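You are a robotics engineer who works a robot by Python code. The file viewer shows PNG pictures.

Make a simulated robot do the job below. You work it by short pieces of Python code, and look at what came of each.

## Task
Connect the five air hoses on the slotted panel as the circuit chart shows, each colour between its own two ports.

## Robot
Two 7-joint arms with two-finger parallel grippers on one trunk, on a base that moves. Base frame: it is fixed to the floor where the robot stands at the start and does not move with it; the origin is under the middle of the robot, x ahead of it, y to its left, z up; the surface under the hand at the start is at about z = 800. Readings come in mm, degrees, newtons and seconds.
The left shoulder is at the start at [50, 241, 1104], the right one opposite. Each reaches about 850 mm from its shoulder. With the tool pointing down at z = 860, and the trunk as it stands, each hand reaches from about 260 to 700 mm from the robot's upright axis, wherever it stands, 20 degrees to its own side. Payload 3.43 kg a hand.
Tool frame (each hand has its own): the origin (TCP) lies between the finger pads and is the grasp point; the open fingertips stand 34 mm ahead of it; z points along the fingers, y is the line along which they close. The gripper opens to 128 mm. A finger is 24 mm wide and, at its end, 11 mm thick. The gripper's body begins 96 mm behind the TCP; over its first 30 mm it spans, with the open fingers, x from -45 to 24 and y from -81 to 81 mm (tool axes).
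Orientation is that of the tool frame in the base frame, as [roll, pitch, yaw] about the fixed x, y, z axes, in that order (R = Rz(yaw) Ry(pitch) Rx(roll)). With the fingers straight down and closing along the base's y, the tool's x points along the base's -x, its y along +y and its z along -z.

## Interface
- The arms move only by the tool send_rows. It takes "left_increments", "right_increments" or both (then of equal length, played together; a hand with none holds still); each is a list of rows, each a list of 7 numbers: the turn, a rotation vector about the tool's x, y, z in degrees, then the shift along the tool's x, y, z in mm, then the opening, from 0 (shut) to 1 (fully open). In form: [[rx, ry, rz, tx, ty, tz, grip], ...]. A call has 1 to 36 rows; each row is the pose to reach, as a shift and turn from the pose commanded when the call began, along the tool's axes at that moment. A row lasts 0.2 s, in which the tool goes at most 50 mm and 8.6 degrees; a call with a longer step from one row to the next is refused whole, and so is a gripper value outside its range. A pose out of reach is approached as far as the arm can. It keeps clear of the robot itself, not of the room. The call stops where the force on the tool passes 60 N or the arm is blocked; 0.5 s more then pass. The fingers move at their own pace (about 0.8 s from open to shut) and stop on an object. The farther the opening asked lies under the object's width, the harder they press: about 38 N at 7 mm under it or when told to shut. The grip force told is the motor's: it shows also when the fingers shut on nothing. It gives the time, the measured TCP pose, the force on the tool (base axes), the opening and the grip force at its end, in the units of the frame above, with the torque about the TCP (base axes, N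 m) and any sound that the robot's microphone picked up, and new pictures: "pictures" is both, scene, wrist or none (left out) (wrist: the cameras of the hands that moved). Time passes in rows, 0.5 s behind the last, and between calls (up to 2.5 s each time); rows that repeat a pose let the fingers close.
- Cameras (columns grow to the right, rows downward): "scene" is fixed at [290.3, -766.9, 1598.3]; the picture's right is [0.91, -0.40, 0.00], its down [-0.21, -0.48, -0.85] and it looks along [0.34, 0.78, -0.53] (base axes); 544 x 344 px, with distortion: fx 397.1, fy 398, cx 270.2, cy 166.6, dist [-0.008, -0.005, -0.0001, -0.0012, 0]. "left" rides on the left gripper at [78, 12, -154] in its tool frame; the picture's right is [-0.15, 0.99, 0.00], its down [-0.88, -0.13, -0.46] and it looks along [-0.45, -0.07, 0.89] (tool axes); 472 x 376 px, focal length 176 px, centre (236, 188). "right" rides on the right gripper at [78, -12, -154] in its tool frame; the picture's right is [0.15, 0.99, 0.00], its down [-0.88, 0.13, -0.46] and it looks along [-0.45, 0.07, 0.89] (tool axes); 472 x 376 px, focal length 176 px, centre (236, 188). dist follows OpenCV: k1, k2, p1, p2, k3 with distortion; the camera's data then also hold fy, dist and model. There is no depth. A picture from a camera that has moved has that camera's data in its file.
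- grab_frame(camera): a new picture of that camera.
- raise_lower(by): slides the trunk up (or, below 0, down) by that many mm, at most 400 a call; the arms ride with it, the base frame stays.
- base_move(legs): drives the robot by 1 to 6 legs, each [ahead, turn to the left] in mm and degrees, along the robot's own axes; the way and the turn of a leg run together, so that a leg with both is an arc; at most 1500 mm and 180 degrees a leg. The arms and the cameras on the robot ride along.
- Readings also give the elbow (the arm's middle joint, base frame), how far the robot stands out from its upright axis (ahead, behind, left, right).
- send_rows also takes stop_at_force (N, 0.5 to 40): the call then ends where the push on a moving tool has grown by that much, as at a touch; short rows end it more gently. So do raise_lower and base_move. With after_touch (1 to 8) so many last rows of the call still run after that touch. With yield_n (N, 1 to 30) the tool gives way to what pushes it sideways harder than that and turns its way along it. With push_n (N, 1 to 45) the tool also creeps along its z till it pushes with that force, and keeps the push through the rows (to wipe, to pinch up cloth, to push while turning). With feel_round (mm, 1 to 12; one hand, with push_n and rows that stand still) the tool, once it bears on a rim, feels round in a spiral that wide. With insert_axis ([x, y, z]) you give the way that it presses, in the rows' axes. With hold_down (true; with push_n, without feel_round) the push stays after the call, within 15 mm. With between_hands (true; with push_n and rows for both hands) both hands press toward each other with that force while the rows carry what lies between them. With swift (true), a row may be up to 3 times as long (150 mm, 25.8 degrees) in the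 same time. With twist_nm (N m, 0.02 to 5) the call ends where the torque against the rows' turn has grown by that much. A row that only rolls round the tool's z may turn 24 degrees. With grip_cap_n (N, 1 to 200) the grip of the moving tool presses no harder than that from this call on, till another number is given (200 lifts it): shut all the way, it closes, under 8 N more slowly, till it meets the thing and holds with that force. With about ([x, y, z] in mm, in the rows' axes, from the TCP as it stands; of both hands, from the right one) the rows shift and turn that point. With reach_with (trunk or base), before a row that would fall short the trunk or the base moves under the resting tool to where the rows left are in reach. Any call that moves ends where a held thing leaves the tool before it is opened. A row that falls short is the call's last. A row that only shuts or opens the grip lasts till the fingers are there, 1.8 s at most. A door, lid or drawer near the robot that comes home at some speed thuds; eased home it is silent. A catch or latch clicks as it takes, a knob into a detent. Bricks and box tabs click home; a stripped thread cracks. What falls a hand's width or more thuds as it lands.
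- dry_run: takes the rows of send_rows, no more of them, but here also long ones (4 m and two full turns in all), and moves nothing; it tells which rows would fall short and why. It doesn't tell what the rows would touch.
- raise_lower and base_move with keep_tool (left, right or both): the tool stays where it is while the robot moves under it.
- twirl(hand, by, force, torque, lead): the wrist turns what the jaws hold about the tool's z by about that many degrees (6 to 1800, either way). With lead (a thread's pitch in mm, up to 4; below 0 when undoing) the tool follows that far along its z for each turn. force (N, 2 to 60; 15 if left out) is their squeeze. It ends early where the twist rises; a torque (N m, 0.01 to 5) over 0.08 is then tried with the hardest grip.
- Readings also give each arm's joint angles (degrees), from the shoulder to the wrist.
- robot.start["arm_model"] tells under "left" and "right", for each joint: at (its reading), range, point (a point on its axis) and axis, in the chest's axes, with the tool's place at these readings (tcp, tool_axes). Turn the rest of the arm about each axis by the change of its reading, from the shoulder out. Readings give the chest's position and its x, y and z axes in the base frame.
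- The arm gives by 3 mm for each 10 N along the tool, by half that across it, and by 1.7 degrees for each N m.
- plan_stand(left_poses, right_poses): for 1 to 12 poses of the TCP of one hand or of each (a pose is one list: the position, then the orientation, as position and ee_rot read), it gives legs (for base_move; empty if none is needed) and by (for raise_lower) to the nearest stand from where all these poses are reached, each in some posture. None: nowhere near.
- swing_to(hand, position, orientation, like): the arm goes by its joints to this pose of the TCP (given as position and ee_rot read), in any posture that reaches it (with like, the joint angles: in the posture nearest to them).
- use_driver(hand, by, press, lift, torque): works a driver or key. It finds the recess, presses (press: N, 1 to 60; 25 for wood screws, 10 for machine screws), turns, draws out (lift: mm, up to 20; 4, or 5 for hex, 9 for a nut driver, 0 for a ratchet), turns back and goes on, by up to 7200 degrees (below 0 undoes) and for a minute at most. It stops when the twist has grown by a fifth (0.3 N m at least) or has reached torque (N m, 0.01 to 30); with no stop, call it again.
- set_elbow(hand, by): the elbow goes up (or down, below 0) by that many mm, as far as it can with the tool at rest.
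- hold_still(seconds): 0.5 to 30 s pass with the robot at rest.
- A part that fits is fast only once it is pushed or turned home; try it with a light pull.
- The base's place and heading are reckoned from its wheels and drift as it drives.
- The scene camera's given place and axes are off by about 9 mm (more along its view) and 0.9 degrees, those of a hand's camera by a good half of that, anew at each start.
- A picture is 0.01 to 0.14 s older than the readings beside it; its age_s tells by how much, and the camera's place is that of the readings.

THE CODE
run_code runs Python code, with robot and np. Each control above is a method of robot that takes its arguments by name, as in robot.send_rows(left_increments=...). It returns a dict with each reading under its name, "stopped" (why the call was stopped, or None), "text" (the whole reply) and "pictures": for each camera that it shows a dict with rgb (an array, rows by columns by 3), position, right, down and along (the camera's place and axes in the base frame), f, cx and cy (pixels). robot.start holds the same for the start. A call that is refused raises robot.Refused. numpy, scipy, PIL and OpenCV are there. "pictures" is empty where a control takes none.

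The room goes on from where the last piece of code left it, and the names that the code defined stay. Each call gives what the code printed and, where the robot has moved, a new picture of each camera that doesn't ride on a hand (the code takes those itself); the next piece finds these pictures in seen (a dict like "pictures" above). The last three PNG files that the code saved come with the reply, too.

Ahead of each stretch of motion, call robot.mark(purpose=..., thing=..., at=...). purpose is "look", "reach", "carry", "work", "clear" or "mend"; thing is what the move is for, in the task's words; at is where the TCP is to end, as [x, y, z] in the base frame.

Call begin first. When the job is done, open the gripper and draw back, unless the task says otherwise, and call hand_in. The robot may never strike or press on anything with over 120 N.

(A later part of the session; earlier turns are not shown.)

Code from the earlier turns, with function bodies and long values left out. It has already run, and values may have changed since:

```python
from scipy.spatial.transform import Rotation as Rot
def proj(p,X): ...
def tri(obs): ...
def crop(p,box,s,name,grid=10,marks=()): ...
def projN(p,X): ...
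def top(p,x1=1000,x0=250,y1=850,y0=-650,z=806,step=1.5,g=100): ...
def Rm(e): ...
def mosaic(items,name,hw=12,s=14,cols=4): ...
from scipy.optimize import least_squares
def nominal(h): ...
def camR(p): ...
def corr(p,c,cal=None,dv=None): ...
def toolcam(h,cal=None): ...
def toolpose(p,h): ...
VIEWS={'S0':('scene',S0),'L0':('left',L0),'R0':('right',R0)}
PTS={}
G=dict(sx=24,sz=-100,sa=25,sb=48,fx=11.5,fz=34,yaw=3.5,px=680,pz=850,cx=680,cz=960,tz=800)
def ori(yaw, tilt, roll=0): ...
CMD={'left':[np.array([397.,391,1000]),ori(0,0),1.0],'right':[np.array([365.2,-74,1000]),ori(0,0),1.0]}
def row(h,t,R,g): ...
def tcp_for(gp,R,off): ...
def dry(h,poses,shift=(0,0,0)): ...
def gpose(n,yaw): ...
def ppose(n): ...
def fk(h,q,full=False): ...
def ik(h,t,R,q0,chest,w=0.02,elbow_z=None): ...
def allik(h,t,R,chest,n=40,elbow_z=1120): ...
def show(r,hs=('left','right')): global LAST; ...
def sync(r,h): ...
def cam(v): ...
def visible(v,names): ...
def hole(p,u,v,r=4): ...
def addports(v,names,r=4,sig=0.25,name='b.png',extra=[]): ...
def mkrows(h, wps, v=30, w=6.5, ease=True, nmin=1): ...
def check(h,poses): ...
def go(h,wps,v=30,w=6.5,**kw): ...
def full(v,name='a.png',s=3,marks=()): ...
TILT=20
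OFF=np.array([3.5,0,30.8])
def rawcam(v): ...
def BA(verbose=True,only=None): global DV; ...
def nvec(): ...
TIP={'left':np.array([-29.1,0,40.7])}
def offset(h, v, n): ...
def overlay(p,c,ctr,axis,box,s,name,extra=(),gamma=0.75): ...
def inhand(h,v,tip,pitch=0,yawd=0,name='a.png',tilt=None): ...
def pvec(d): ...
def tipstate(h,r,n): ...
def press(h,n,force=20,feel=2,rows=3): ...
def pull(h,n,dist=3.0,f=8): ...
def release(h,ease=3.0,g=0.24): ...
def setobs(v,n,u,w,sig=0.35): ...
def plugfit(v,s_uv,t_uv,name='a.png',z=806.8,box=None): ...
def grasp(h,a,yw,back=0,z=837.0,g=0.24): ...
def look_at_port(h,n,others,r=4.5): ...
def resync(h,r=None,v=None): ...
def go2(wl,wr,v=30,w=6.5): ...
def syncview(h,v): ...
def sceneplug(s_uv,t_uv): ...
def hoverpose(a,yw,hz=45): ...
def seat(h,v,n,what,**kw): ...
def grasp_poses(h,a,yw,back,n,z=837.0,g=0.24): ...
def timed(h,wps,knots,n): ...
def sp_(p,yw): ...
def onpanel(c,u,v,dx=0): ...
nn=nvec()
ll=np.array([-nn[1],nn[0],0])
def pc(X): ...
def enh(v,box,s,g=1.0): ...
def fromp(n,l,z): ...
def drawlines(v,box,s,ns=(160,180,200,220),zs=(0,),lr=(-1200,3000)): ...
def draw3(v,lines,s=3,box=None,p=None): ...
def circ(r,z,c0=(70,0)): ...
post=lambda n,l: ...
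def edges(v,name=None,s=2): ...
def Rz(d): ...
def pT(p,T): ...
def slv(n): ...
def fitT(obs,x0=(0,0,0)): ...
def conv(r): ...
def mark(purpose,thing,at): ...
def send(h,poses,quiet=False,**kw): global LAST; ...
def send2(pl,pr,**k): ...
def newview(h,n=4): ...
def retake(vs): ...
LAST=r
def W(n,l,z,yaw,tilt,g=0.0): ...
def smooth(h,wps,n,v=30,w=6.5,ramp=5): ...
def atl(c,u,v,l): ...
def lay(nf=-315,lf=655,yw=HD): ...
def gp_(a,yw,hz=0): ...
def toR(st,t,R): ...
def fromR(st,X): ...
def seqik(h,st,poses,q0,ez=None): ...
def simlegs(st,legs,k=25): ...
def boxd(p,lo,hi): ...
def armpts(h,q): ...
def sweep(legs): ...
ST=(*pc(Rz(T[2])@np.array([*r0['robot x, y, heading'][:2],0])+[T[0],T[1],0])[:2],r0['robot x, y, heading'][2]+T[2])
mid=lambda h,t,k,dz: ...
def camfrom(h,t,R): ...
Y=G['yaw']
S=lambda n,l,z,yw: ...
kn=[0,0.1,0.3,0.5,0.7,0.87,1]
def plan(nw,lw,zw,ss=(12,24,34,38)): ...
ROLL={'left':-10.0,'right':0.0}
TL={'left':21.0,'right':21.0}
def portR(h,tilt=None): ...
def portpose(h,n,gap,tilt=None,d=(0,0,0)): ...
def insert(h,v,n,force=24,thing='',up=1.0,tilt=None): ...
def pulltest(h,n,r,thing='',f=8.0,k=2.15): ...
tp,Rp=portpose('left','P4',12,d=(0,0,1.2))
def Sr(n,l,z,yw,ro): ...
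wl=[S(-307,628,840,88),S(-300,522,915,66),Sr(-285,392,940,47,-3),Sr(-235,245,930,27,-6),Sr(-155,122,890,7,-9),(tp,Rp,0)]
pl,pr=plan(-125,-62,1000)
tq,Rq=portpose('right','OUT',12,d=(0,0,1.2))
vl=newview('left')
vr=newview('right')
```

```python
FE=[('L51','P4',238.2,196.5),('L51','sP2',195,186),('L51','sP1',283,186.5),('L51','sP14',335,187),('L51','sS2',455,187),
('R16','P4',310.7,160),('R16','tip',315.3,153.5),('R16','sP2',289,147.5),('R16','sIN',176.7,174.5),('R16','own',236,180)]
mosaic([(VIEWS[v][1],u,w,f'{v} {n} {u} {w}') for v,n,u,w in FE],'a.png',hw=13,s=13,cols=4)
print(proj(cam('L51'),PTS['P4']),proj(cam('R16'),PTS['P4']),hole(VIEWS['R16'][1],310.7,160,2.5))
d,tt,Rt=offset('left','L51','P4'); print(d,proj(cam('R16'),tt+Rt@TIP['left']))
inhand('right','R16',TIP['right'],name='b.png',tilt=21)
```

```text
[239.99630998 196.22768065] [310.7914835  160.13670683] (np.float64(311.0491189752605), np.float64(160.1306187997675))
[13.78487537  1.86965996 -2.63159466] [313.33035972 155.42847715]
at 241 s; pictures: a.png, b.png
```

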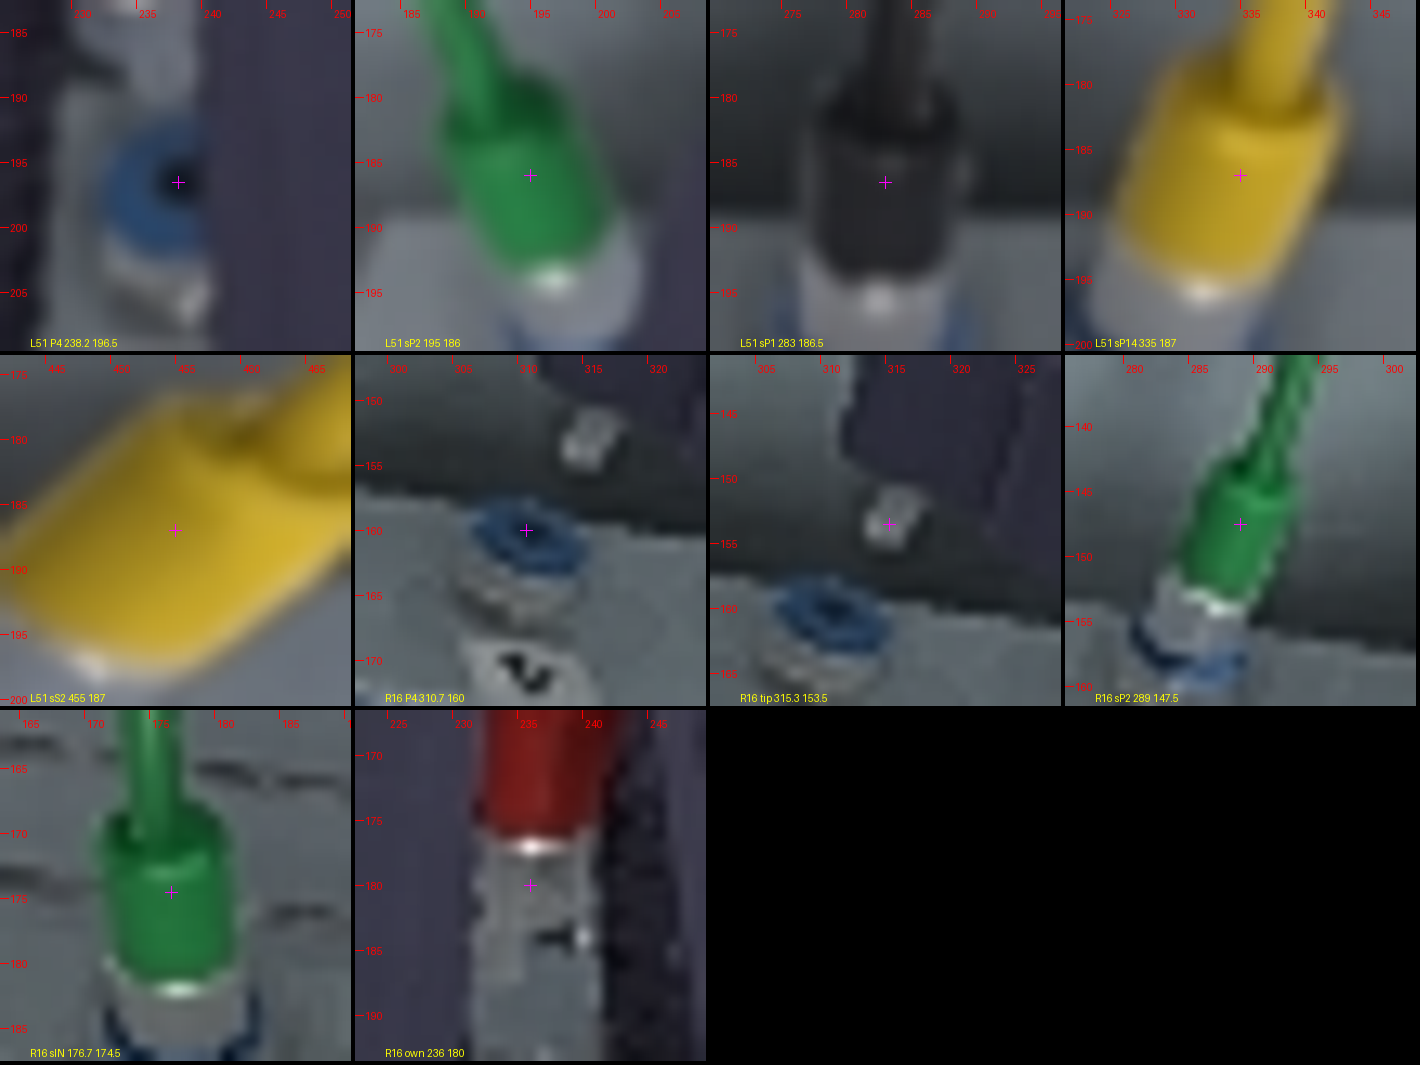

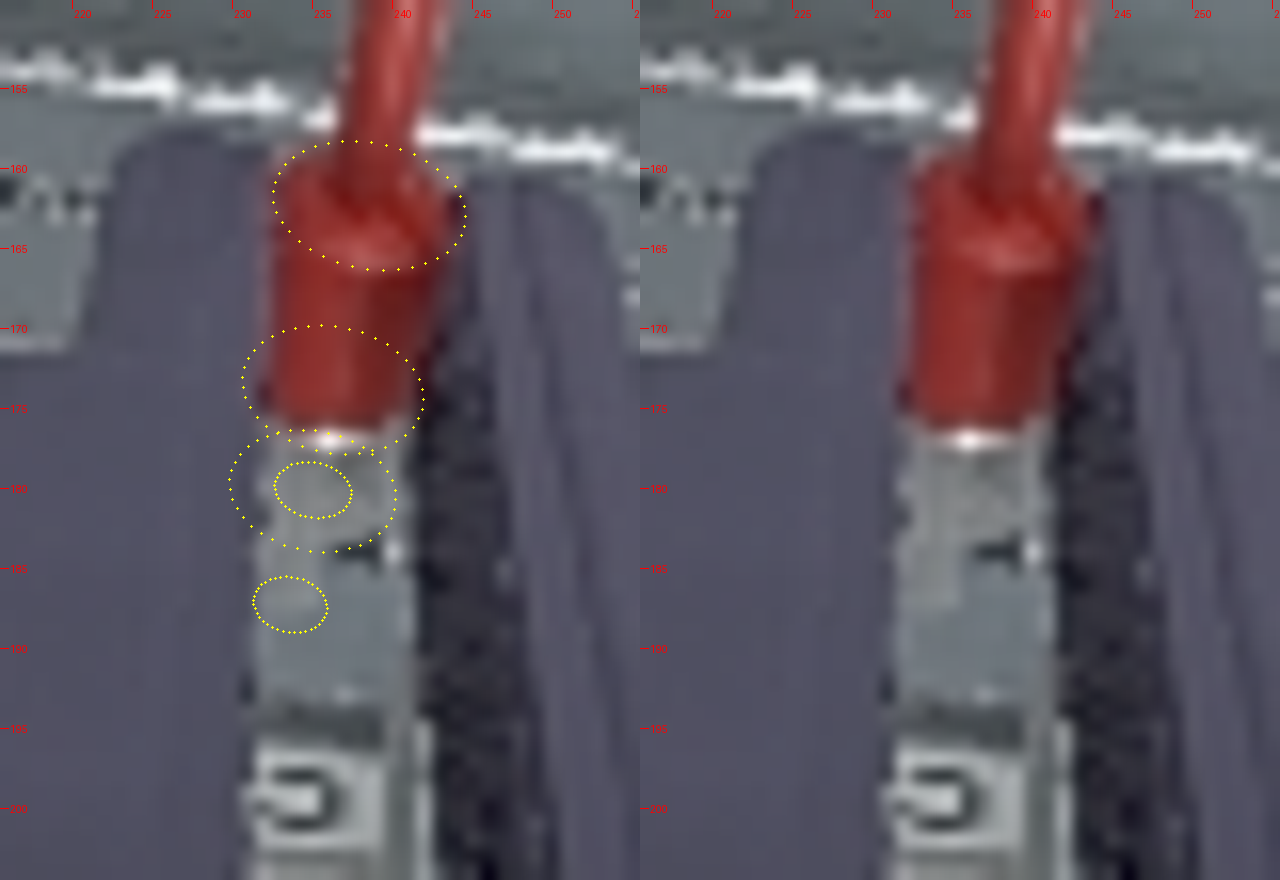

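```python
def fitview(v,obs,st=1.5,sr=0.15):
    h=VIEWS[v][0]
    def f(x):
        c=corr(VIEWS[v][1],h,None,x); return np.concatenate([(proj(c,X)-[u,w])/sg for X,u,w,sg in obs]+[x[:3]/st,x[3:]/sr])
    s=least_squares(f,np.zeros(6),loss='soft_l1',f_scale=2); DV[v]=s.x
    print(v,s.x.round(2),[ (proj(cam(v),X)-[u,w]).round(1).tolist() for X,u,w,sg in obs])
fitview('L51',[(PTS['P4'],238.2,196.5,0.25),(slv('P2'),194.7,185.8,0.6),(slv('P1'),282.9,186.2,0.6),(slv('P14'),334.1,186.5,0.7),(slv('S2'),454.7,187.3,1.2)])
fitview('R16',[(PTS['P4'],311.05,160.1,0.25),(slv('P2'),288.9,148.0,0.6),(slv('IN'),176.5,174.5,0.6)])
d,tt,Rt=offset('left','L51','P4'); print('offset',d.round(1)); X=tt+Rt@TIP['left']
print('tip in R16',proj(cam('R16'),X).round(1),'3mm back',proj(cam('R16'),X-3*nn).round(1),'up1',(proj(cam('R16'),X+[0,0,1])-proj(cam('R16'),X)).round(2))
print('tip in L51',proj(cam('L51'),X).round(1),'3mm back',proj(cam('L51'),X-3*nn).round(1))
X2=tri([(cam('L51'),236.7,189.3),(cam('R16'),314.8,154.3)]); print(X2, np.array([(X2[0]-PTS['P4'])@nn,(X2[0]-PTS['P4'])@ll,(X2[0]-PTS['P4'])[2]]).round(1))
```

```text
L51 [ 0.59  1.61 -1.07  0.    0.01  0.07] [[0.3, 0.0], [-0.5, -0.0], [-0.3, 0.0], [-0.5, -0.1], [-0.0, -0.4]]
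R16 [-0.25 -0.6  -0.1   0.02 -0.   -0.05] [[0.0, 0.1], [-0.3, -0.4], [-0.1, -0.3]]
offset [13.1  0.1 -1.5]
tip in R16 [314.2 155.6] 3mm back [314.9 154.4] up1 [0.13 0.3 ]
tip in L51 [237.1 191.1] 3mm back [236.8 189.6]
(array([683.48622737,  93.81430185, 860.42083266]), [array([0. , 0.1]), array([-0., -0.])]) [-16.1  -0.2   1.1]
at 241 s; pictures: none, as the robot has not moved
```

```python
r=seat('left','L51','P4','red hose plug @ pilot valve port 4',up=0.8)
v=newview('left'); print(v); crop(VIEWS[v][1],(170,140,310,230),10,'a.png',grid=10)
```

```text
t 244.7 stopped stopped in row 14 (left hand): the force on the tool changed by as much as was asked; the commanded pose now lies on the row's line, as far along as the tool got
  left [667.2, 97.9, 889.6] [-169.5, 19.6, -172.32] F [-5.5, 0.7, 1.1] T [0.05, 0.03, 0.06] open 12.9 37.7 q [91.0, -7.4, -91.4, 59.7, 76.7, -72.5, 69.6] el [421.6, 384.1, 1112.7]
   left joints allow a turn about the tool's z of : [240.0, -100.0]
   stopped in row 14 (left hand) : the force on the tool changed by as much as was asked; the commanded pose now lies on the row's line, as far along as the tool got
  err [-12.4  -1.5   1.6] [ 0.   1.1 -0.1] rows 14 panel coords tcp [-84. 104. 890.] elbow [-309.  407. 1113.]
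  tip depth,left,up [ 9.  -0.6  1.6]  F in,left,up [-5.4  1.1  1.1]
L52
at 245 s; pictures: scene, a.png
```

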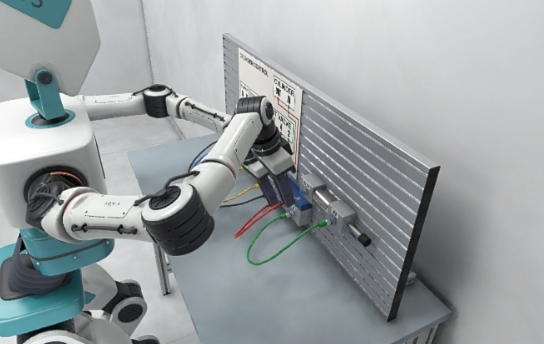

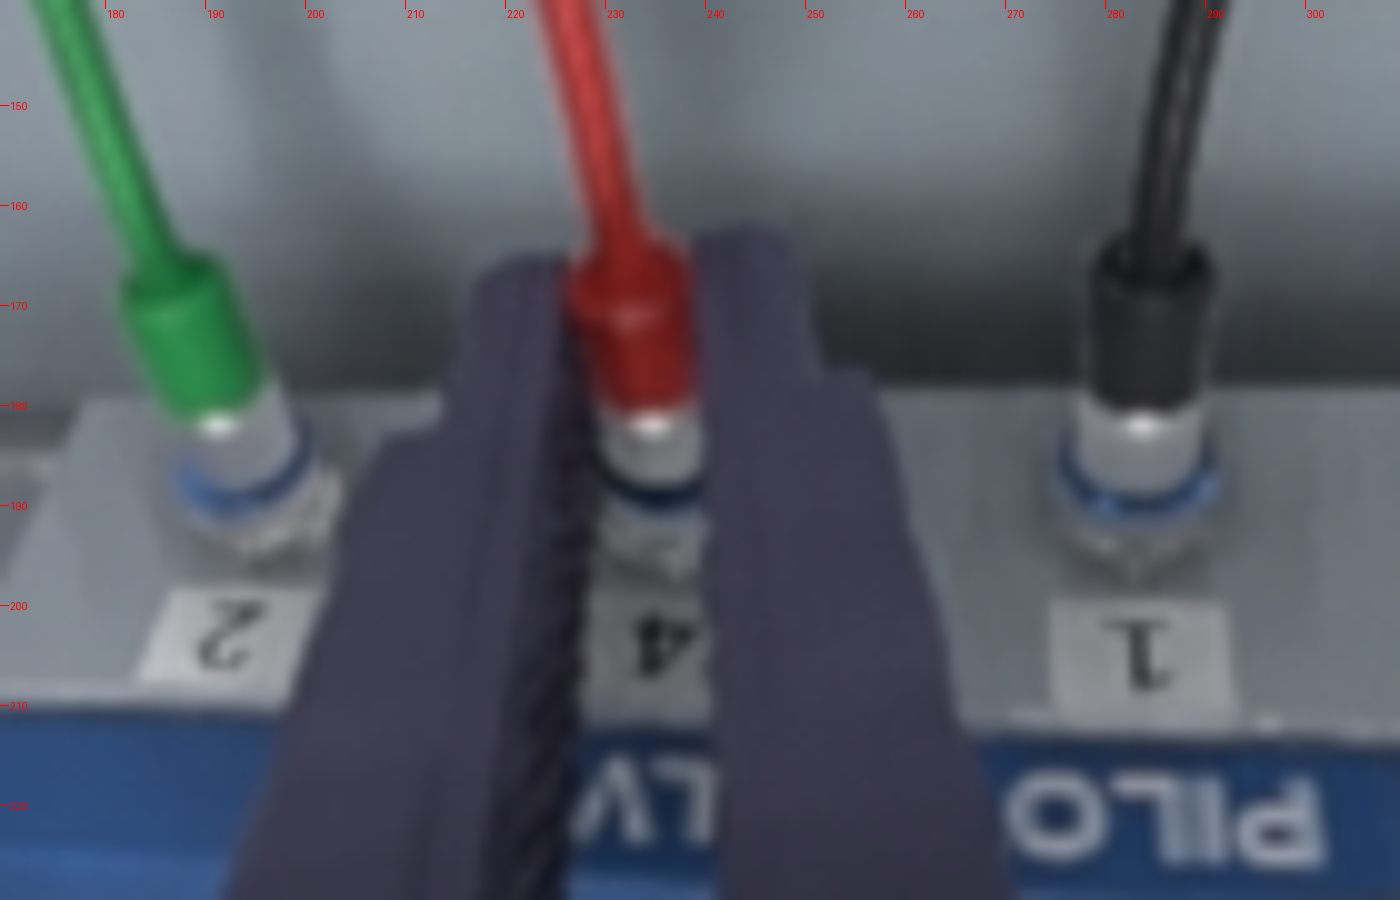

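```python
print(r['text']); print(r.keys())
v2=newview('right'); print(v2); crop(VIEWS[v2][1],(275,130,345,180),16,'a.png',grid=10)
```

```text
time: 244.7
left_position: [679.7, 115.0, 889.6]
left_ee_rot: [-169.5, 19.6, -170.7]
left_contact_force: [-5.5, 0.7, 1.1]
left_torque: [0.05, 0.03, 0.06]
left_opening: 12.9
left_gripper_force: 37.7
left_joint angles: [91.0, -7.4, -91.4, 59.7, 76.7, -72.5, 69.6]
left_elbow: [426.1, 394.2, 1112.7]
right_position: [648.3, -53.8, 1031.5]
right_ee_rot: [-179.9, 19.9, -174.3]
right_contact_force: [0.2, 0.2, 0.3]
right_torque: [0.01, 0.01, 0.0]
right_opening: 12.0
right_gripper_force: 38.1
right_joint angles: [123.6, 55.4, -106.8, 102.1, -84.0, 83.6, -133.2]
right_elbow: [373.3, -285.1, 1209.1]
left joints allow a turn about the tool's z of: [240.0, -100.0]
trunk travel left (down, up): [-278.0, 123.0]
robot x, y, heading: [101.8, 166.4, 7.3]
stands out: [593.0, 280.0, 298.0, 554.0]
chest position: [99.9, 166.3, 1107.4]
chest axes: [[0.9917, 0.1289, 0.0005], [-0.1289, 0.9917, -0.0002], [-0.0005, 0.0001, 1.0]]
stopped in row 14 (left hand): the force on the tool changed by as much as was asked; the commanded pose now lies on the row's line, as far along as the tool got
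dict_keys(['stopped', 'text', 'time', 'left_position', 'left_ee_rot', 'left_contact_force', 'left_torque', 'left_opening', 'left_gripper_force', 'left_joint angles', 'left_elbow', 'right_position', 'right_ee_rot', 'right_contact_force', 'right_torque', 'right_opening', 'right_gripper_force', 'right_joint angles', 'right_elbow', "left joints allow a turn about the tool's z of", 'trunk travel left (down, up)', 'robot x, y, heading', 'stands out', 'chest position', 'chest axes', 'stopped in row 14 (left hand)', 'pictures'])
R17
at 245 s; pictures: a.png
```

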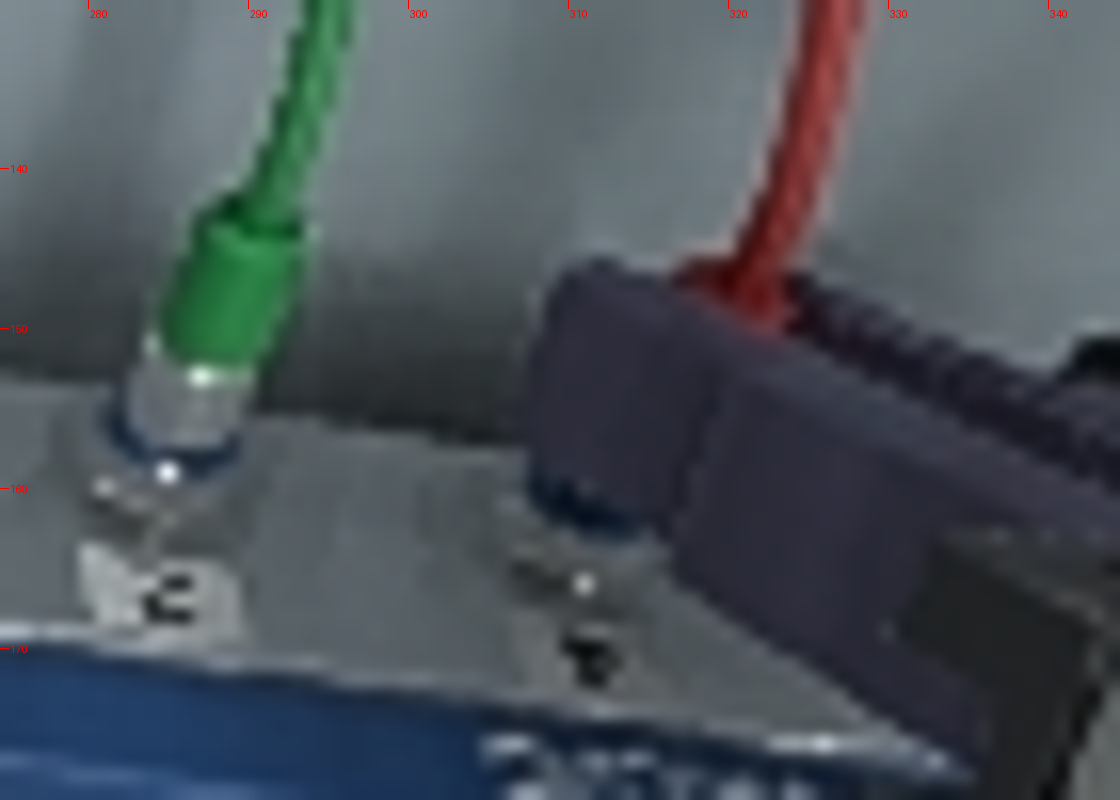

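```python
r=pulltest('left','P4',r,'light pull: red hose plug at pilot valve port 4',f=7,k=2.1)
v=newview('left'); print(v); crop(VIEWS[v][1],(170,140,310,230),10,'a.png',grid=10)
```

```text
t 246.0 stopped None
  left [667.3, 96.1, 890.3] [-169.1, 21.0, -171.92] F [7.3, -0.2, 1.6] T [0.0, -0.31, 0.01] open 12.9 38.7 q [90.9, -6.4, -91.9, 62.4, 75.0, -71.6, 71.9] el [422.3, 388.6, 1109.9]
   left_mean force : [6.59, -0.38, 0.48]
   right_mean force : [0.07, 0.1, -0.58]
   left joints allow a turn about the tool's z of : [240.0, -100.0]
  err [ 6.  -1.4  0.7] [-0.2 -1.4  0.3] rows 6 panel coords tcp [-84. 102. 890.] elbow [-308.  411. 1110.]
  tip depth,left,up [ 9.7 -2.4  3.3]  F in,left,up [ 7.3 -0.7  1.6]
L53
at 246 s; pictures: scene, a.png
```

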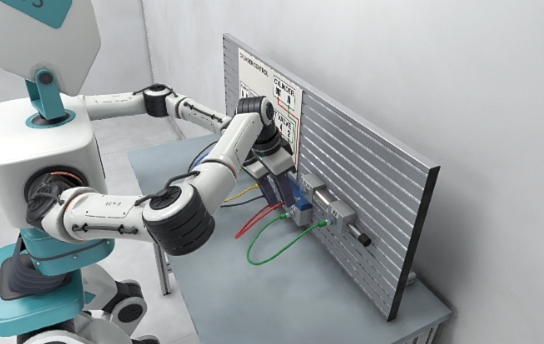

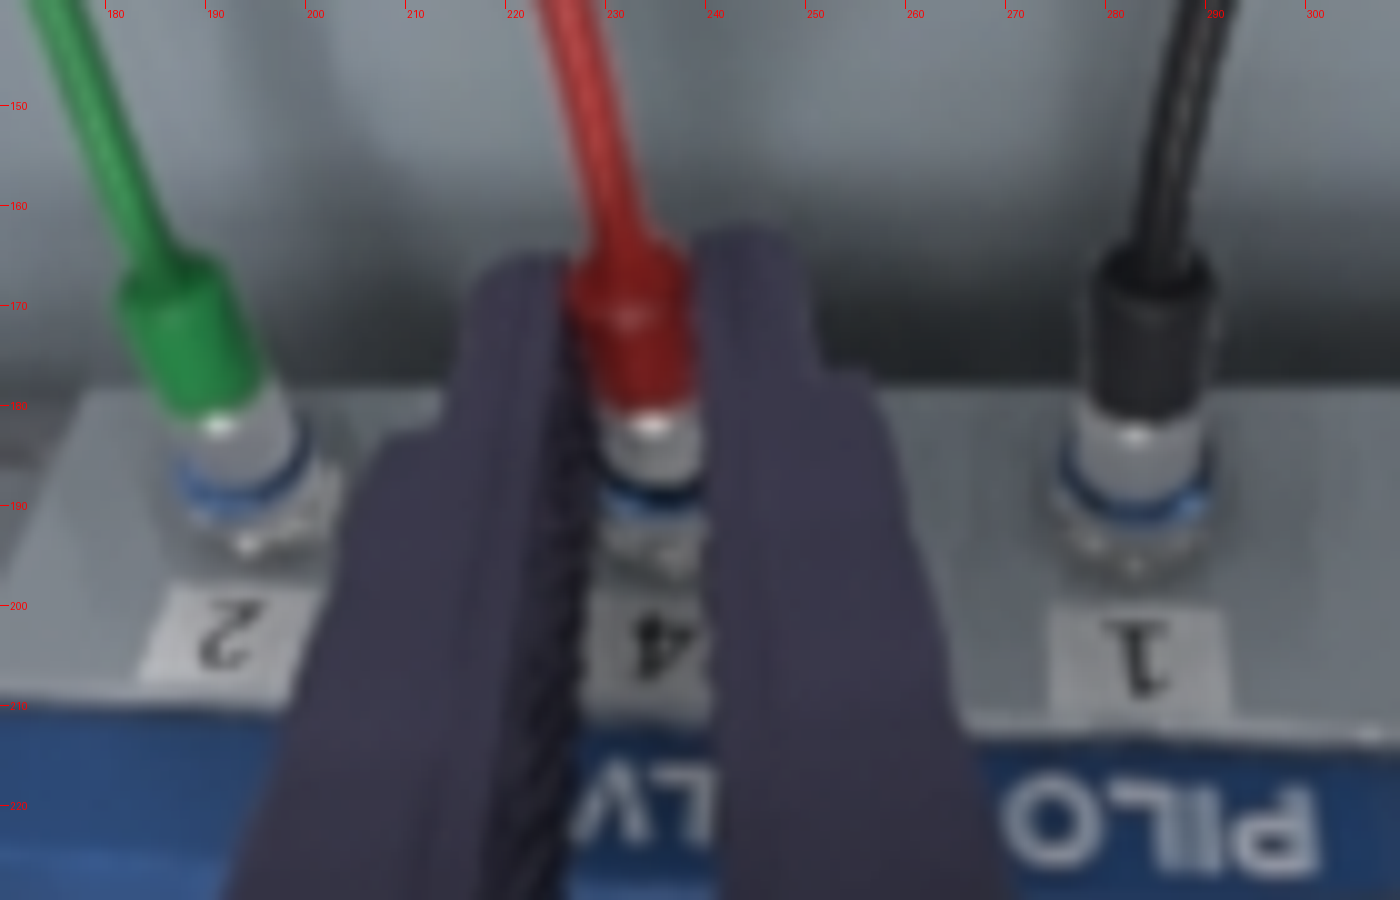

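```python
t,R,g=CMD['left']
r=send('left',[(t-nn*s,R,g) for s in (1.0,1.7,1.7,1.7)]); tipstate('left',r,'P4')
v=newview('left',6); print(v); crop(VIEWS[v][1],(170,140,310,230),10,'a.png',grid=10)
def hl(v,u0,v0,rad=3):
    a=VIEWS[v][1]['rgb'].astype(float).min(2); y0,x0=int(round(v0)),int(round(u0)); sub=a[y0-rad:y0+rad+1,x0-rad:x0+rad+1]; w=np.clip(sub-0.8*sub.max(),0,None); yy,xx=np.mgrid[-rad:rad+1,-rad:rad+1]
    return np.round([x0+(xx*w).sum()/w.sum(),y0+(yy*w).sum()/w.sum()],2)
for vv in('L52','L53',v): print(vv,hl(vv,191,182),hl(vv,234.7,182),hl(vv,283.5,182.5))
```

```text
t 246.9 stopped None
  left [667.2, 96.1, 890.2] [-169.0, 21.3, -171.92] F [8.8, -0.8, 1.3] T [0.0, -0.34, 0.04] open 12.9 38.2 q [90.9, -6.3, -91.9, 62.7, 74.8, -71.5, 72.2] el [424.5, 387.9, 1111.2]
   left_mean force : [8.41, -0.4, 0.57]
   right_mean force : [0.0, -0.01, 0.09]
   left joints allow a turn about the tool's z of : [240.0, -100.0]
  err [ 7.6 -1.3  0.6] [-0.2 -1.7  0.2] rows 4 panel coords tcp [-84. 102. 890.] elbow [-305.  411. 1111.]
  tip depth,left,up [ 9.7 -2.4  3.5]  F in,left,up [ 8.7 -1.4  1.3]
L54
L52 [191.48 182.1 ] [234.89 182.03] [283.78 182.13]
L53 [191.52 182.18] [234.85 182.03] [283.05 183.17]
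L54 [191.45 182.17] [234.84 182.03] [283.57 183.14]
at 247 s; pictures: scene, a.png
```

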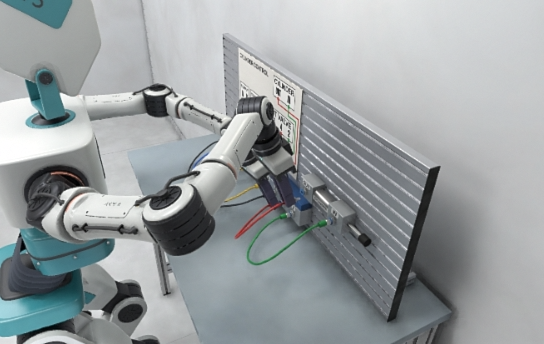

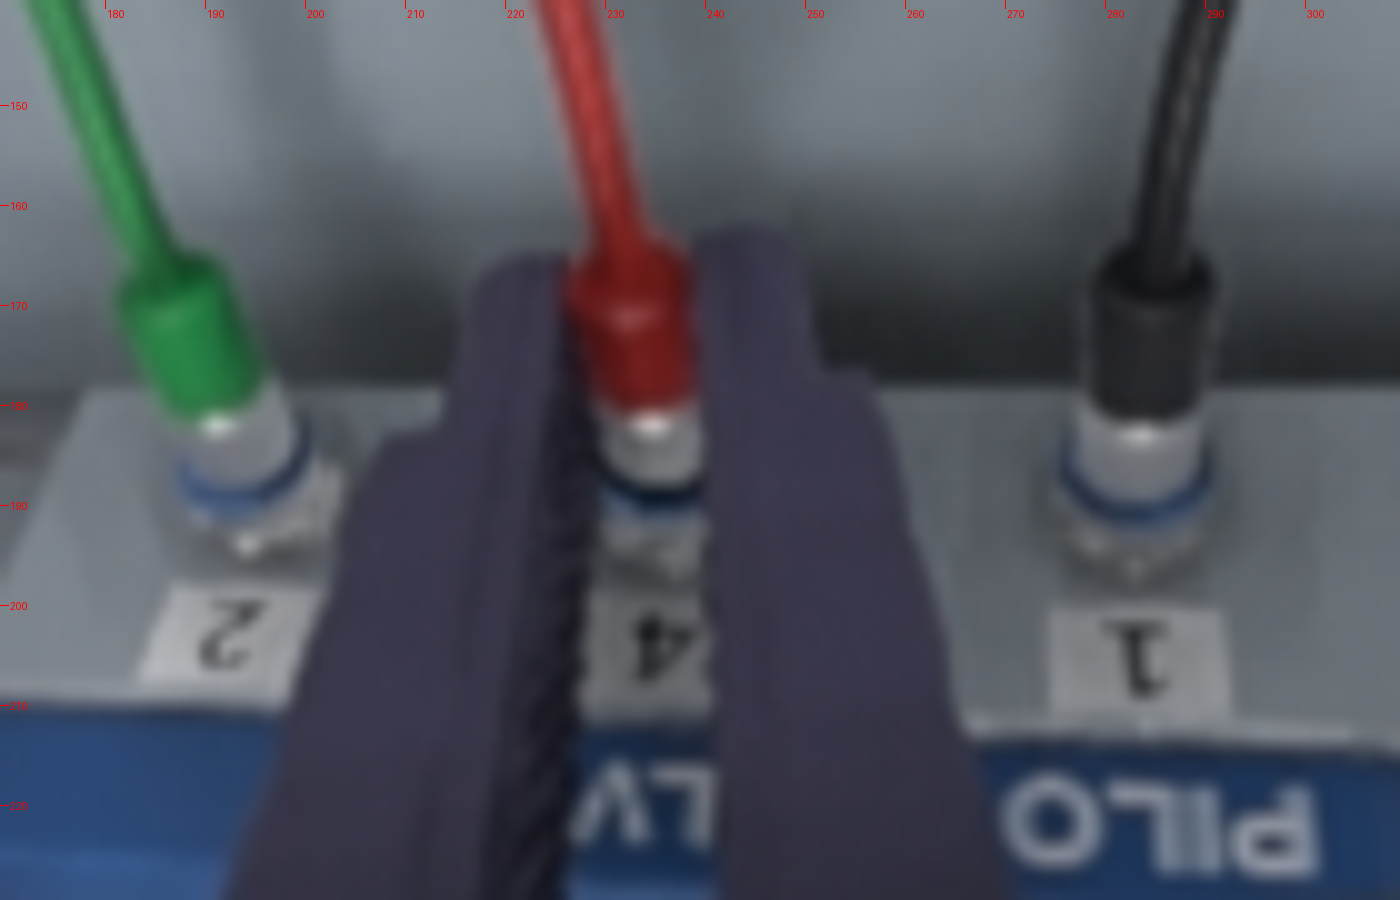

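```python
tL_=CMD['left'][0]+nn*4.5; RL_=CMD['left'][1]
mark('clear','let go of the red hose at pilot valve port 4',tL_)
r=release('left',4.5); show(r,('left',))
t,R,g=CMD['left']; up=ori(Y,0,-10)@np.array([0,0,-1.])
TIP['right']=np.array([-29.2,0.2,41.0]); TL['right']=20.5
tq,Rq=portpose('right','OUT',12,d=(0,0,1.0))
rest=(fromp(-235,300,1040),ori(Y+5,15),0.24)
pl=timed('left',[(t+up*45-nn*8,R,0.24),(t+up*95-nn*55+ll*45,ori(Y,19,-7),0.24),rest],[0,0.25,0.52,1],14)
t0,R0r,_=CMD['right']
pr=timed('right',[(t0,R0r,0),(tq-nn*10+[0,0,5]-ll*6,Rq,0),(tq,Rq,0)],[0,0.25,0.75,1],14)
mark('carry','red hose to cylinder OUT',tq)
r=send2(pl,pr)
vr=newview('right'); print(vr)
full(vr,'a.png',s=3,marks=[proj(cam(vr),PTS[k]) for k in('OUT',)]+[proj(cam(vr),slv(k)) for k in('P1','P2','P4','P14','IN')])
inhand('right',vr,TIP['right'],name='b.png',tilt=20.5)
vl=newview('left'); print(vl); full(vl,'c.png',s=3)
```

```text
t 248.2 stopped None
  left [666.5, 97.6, 887.6] [-169.6, 20.4, -172.12] F [0.3, -0.2, 0.9] T [-0.01, 0.0, -0.01] open 30.5 0.1 q [90.8, -7.0, -91.7, 61.2, 75.6, -72.3, 71.0] el [423.6, 385.2, 1108.5]
   left_mean force : [-0.02, -0.37, -0.09]
   right_mean force : [0.27, 0.13, -0.25]
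   left joints allow a turn about the tool's z of : [240.0, -100.0]
t 251.4 stopped None
  left [503.3, 282.4, 1036.0] [-179.7, 16.0, -170.92] F [0.2, -0.4, 0.5] T [-0.01, 0.0, 0.01] open 30.5 0.0 q [108.7, 26.9, -81.0, 109.5, 95.6, -99.3, 86.3] el [371.4, 561.7, 1201.1]
  right [654.4, -19.4, 1003.9] [-180.0, 20.4, -175.92] F [1.3, 1.1, 0.1] T [-0.01, 0.01, 0.02] open 12.0 37.9 q [118.5, 46.8, -106.8, 98.4, -86.4, 78.9, -127.9] el [387.6, -259.3, 1207.8]
   left joints allow a turn about the tool's z of : [250.0, -80.0]
   right joints allow a turn about the tool's z of : [300.0, -40.0]
  err [ 0.7 -0.2 -4. ]
  err [0.2 1.5 0.1]
R18
L55
at 251 s; pictures: scene, a.png, b.png, c.png
```

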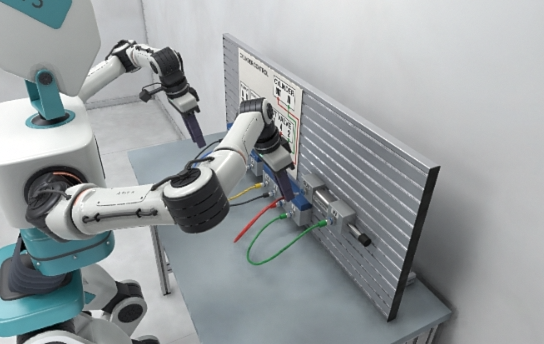

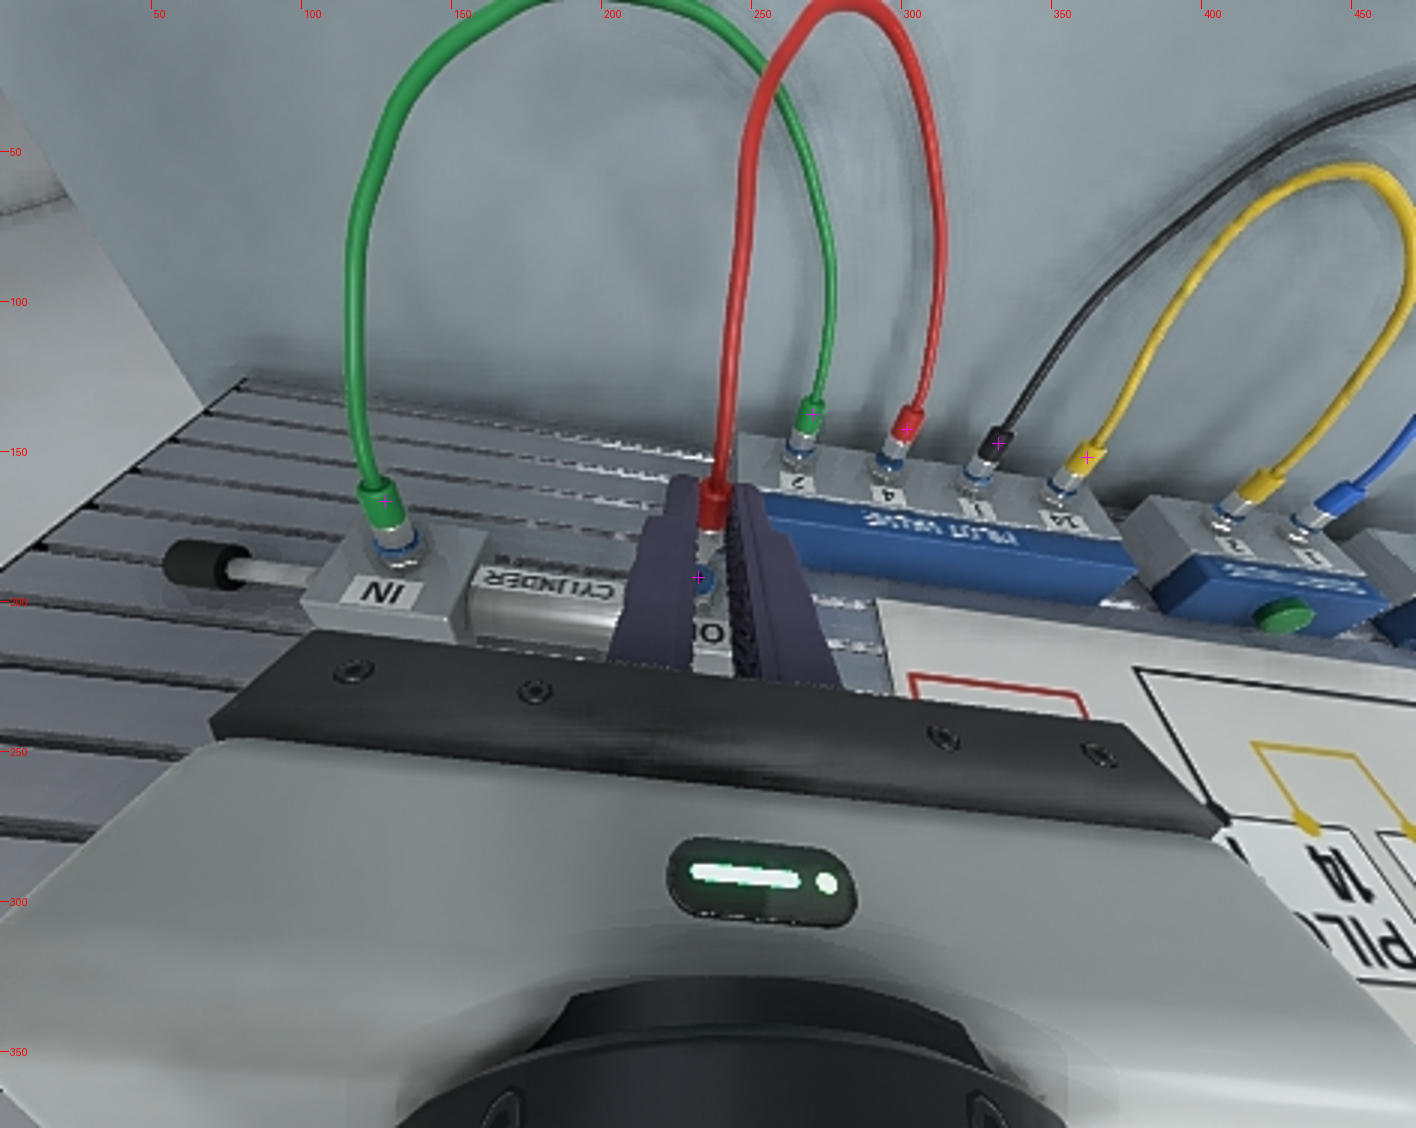

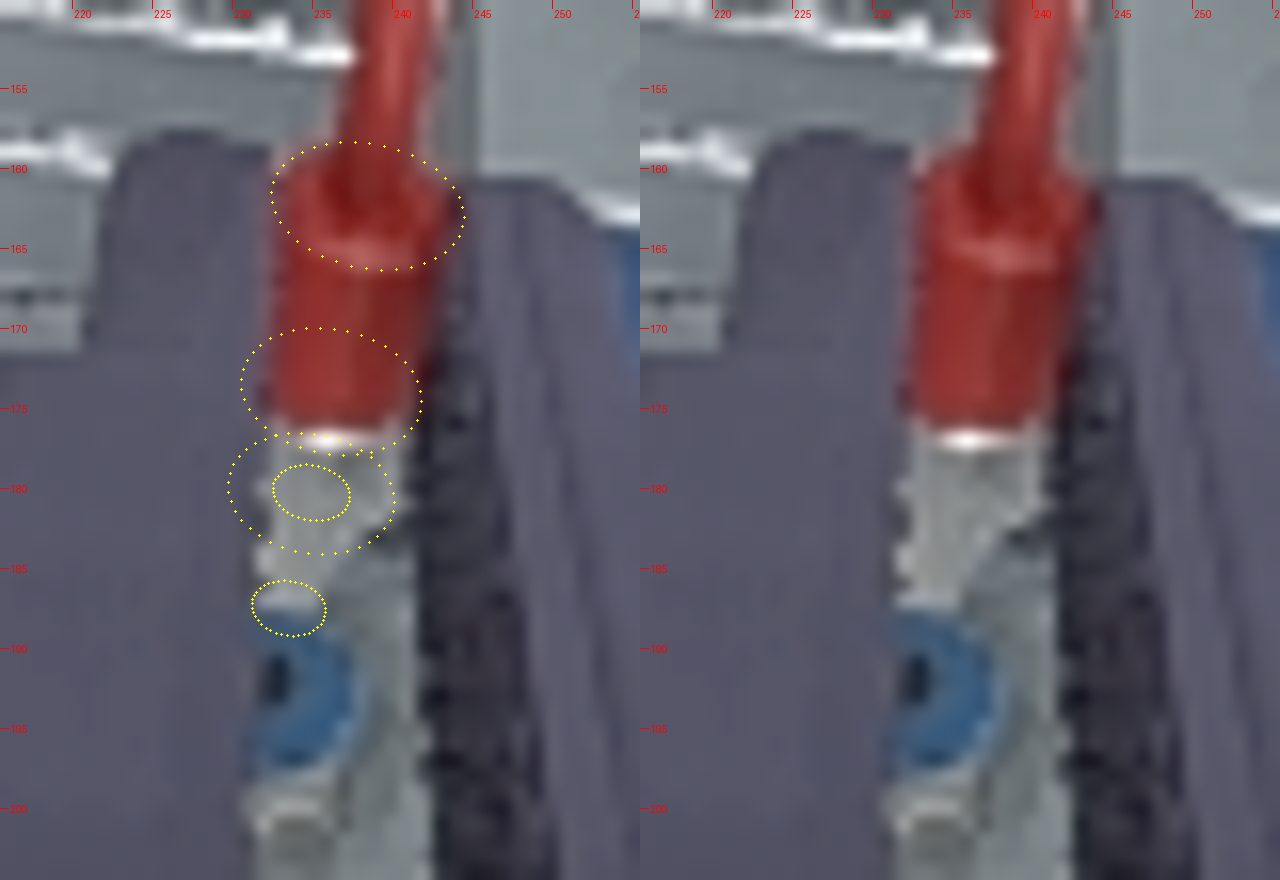

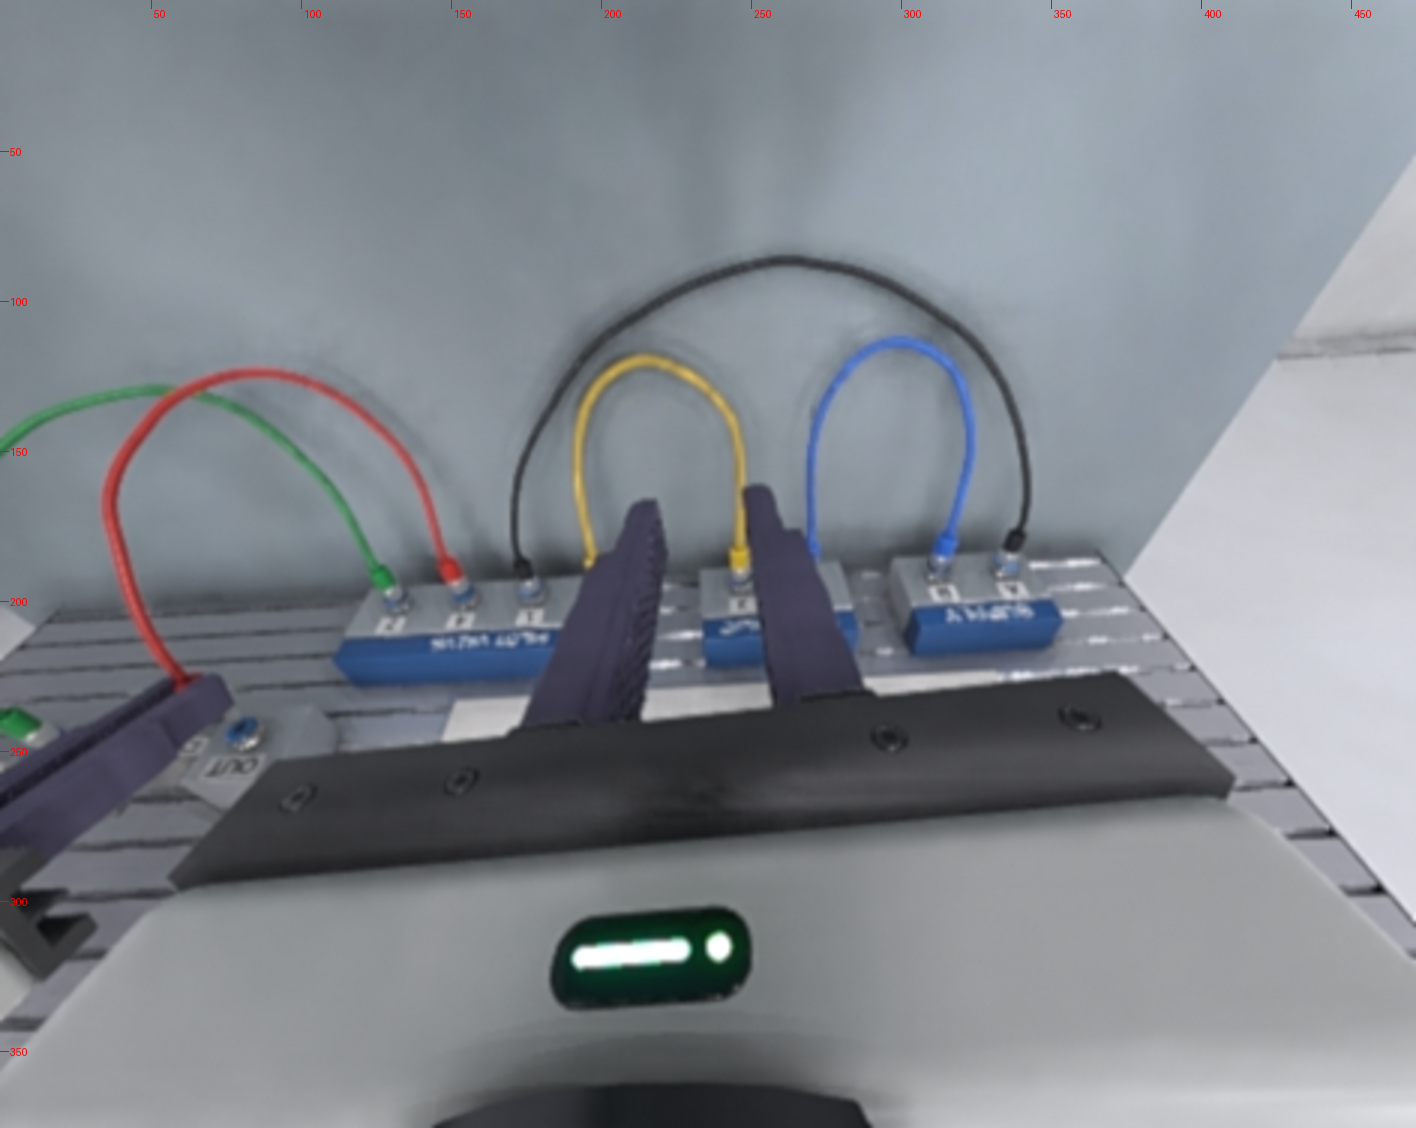

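```python
FE=[('R18','OUT',232.2,191.9),('R18','sIN',127.3,168),('R18','sP2',270,138.5),('R18','sP4',302.3,141.7),('R18','sP1',332,147.7),('R18','sP14',362,153),('R18','sS2',421,162),('L55','OUT',81,243)]
mosaic([(VIEWS[v][1],u,w,f'{v} {n} {u} {w}') for v,n,u,w in FE],'a.png',hw=13,s=13,cols=4)
crop(VIEWS['R18'][1],(250,120,380,180),12,'b.png',grid=10)
```

```text
at 251 s; pictures: a.png, b.png
```

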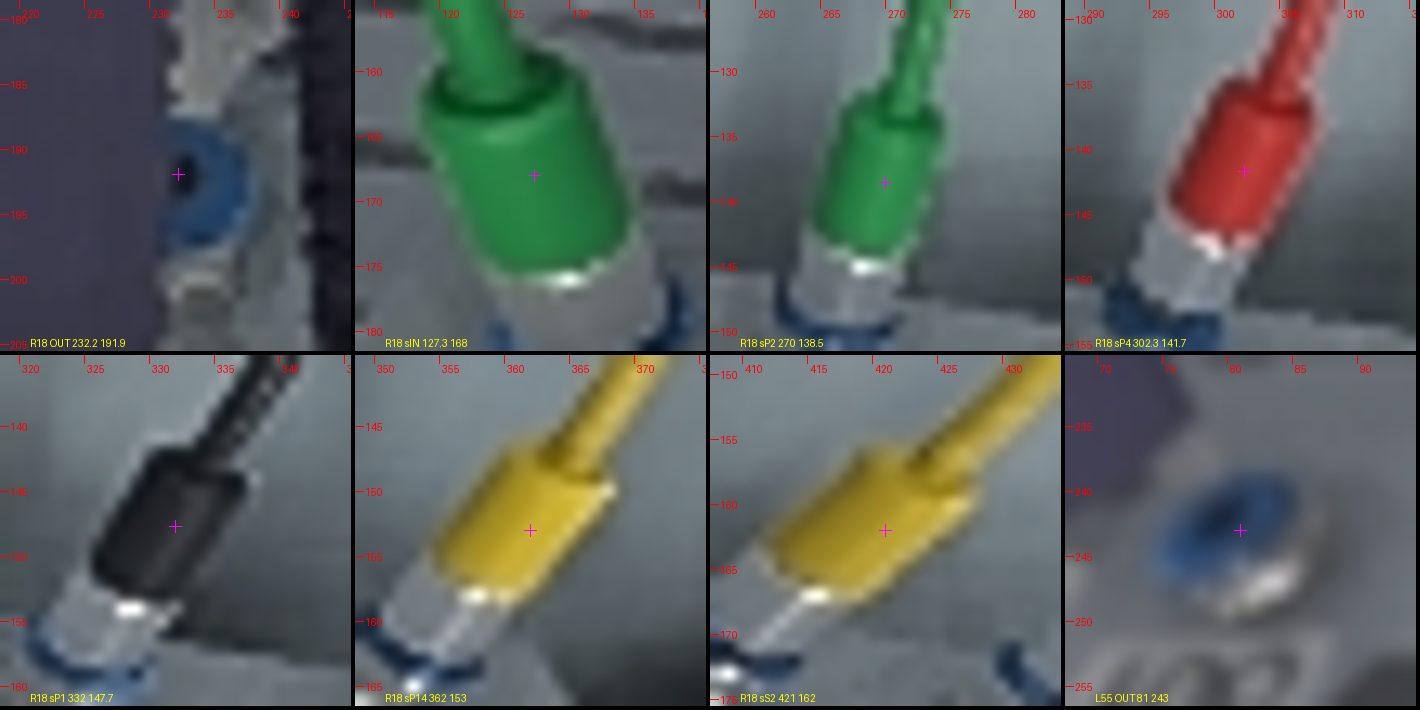

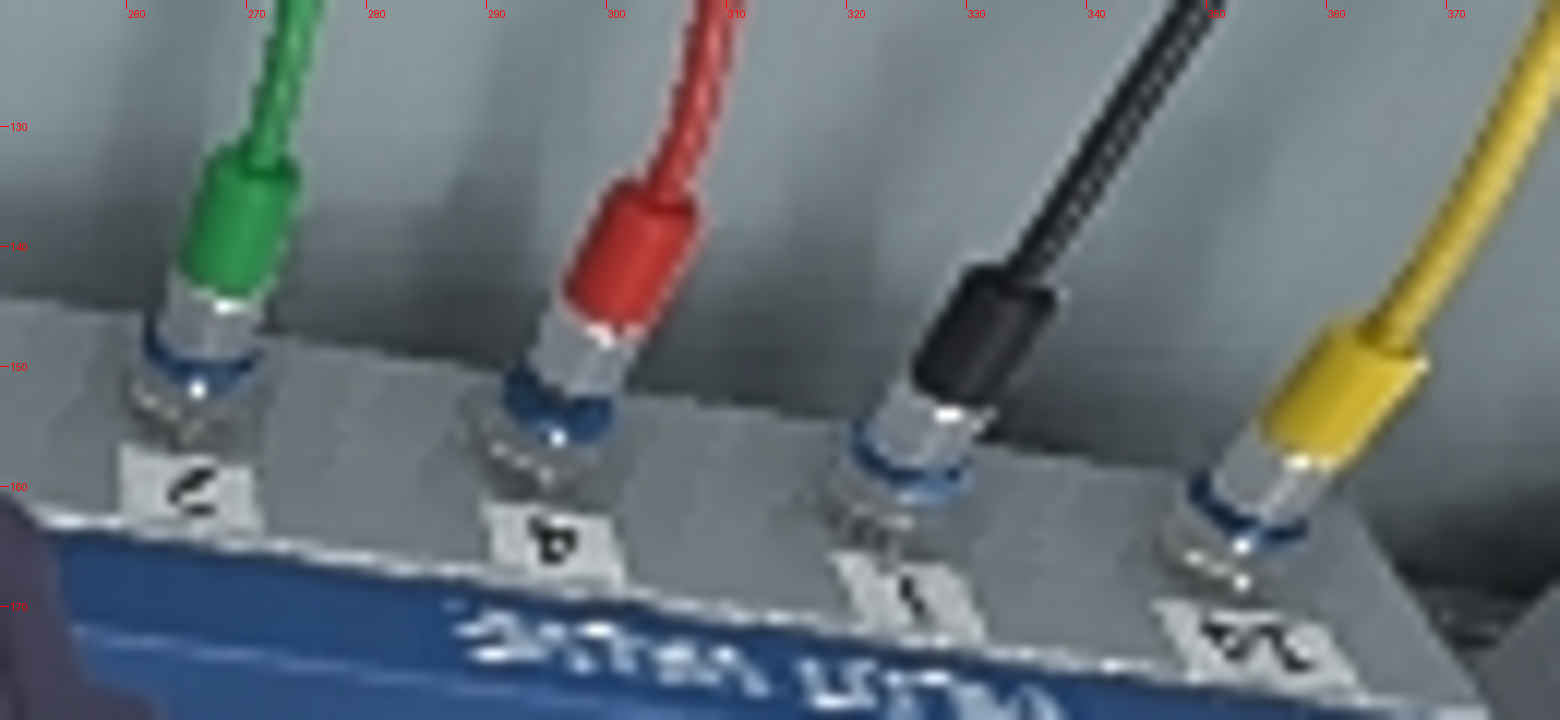

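```python
fitview('R18',[(PTS['OUT'],232.15,191.9,0.3),(slv('IN'),126.3,167.1,0.6),(slv('P2'),269.5,138.3,0.6),(slv('P1'),331.6,147.4,0.6),(slv('P14'),361.5,152.7,0.7),(slv('S2'),419.6,161.6,1.0)])
c=cam('R18')
for k in (0,2,3,4): print(k,proj(c,slv('P4')-nn*k).round(1))
d,tt,Rt=offset('right','R18','OUT'); print('offset',d.round(1),Rot.from_matrix(Rt).as_euler('xyz',degrees=True).round(1))
```

```text
R18 [ 0.16  0.36 -0.17  0.06  0.06  0.08] [[-0.3, 0.3], [0.8, -0.3], [0.5, -0.5], [0.2, 0.1], [0.1, -0.6], [-0.1, -0.4]]
0 [301.3 142.7]
2 [301.8 141.8]
3 [302.1 141.3]
4 [302.3 140.8]
offset [10.7 -1.  -1. ] [ 179.9   20.3 -175.9]
at 251 s; pictures: none, as the robot has not moved
```

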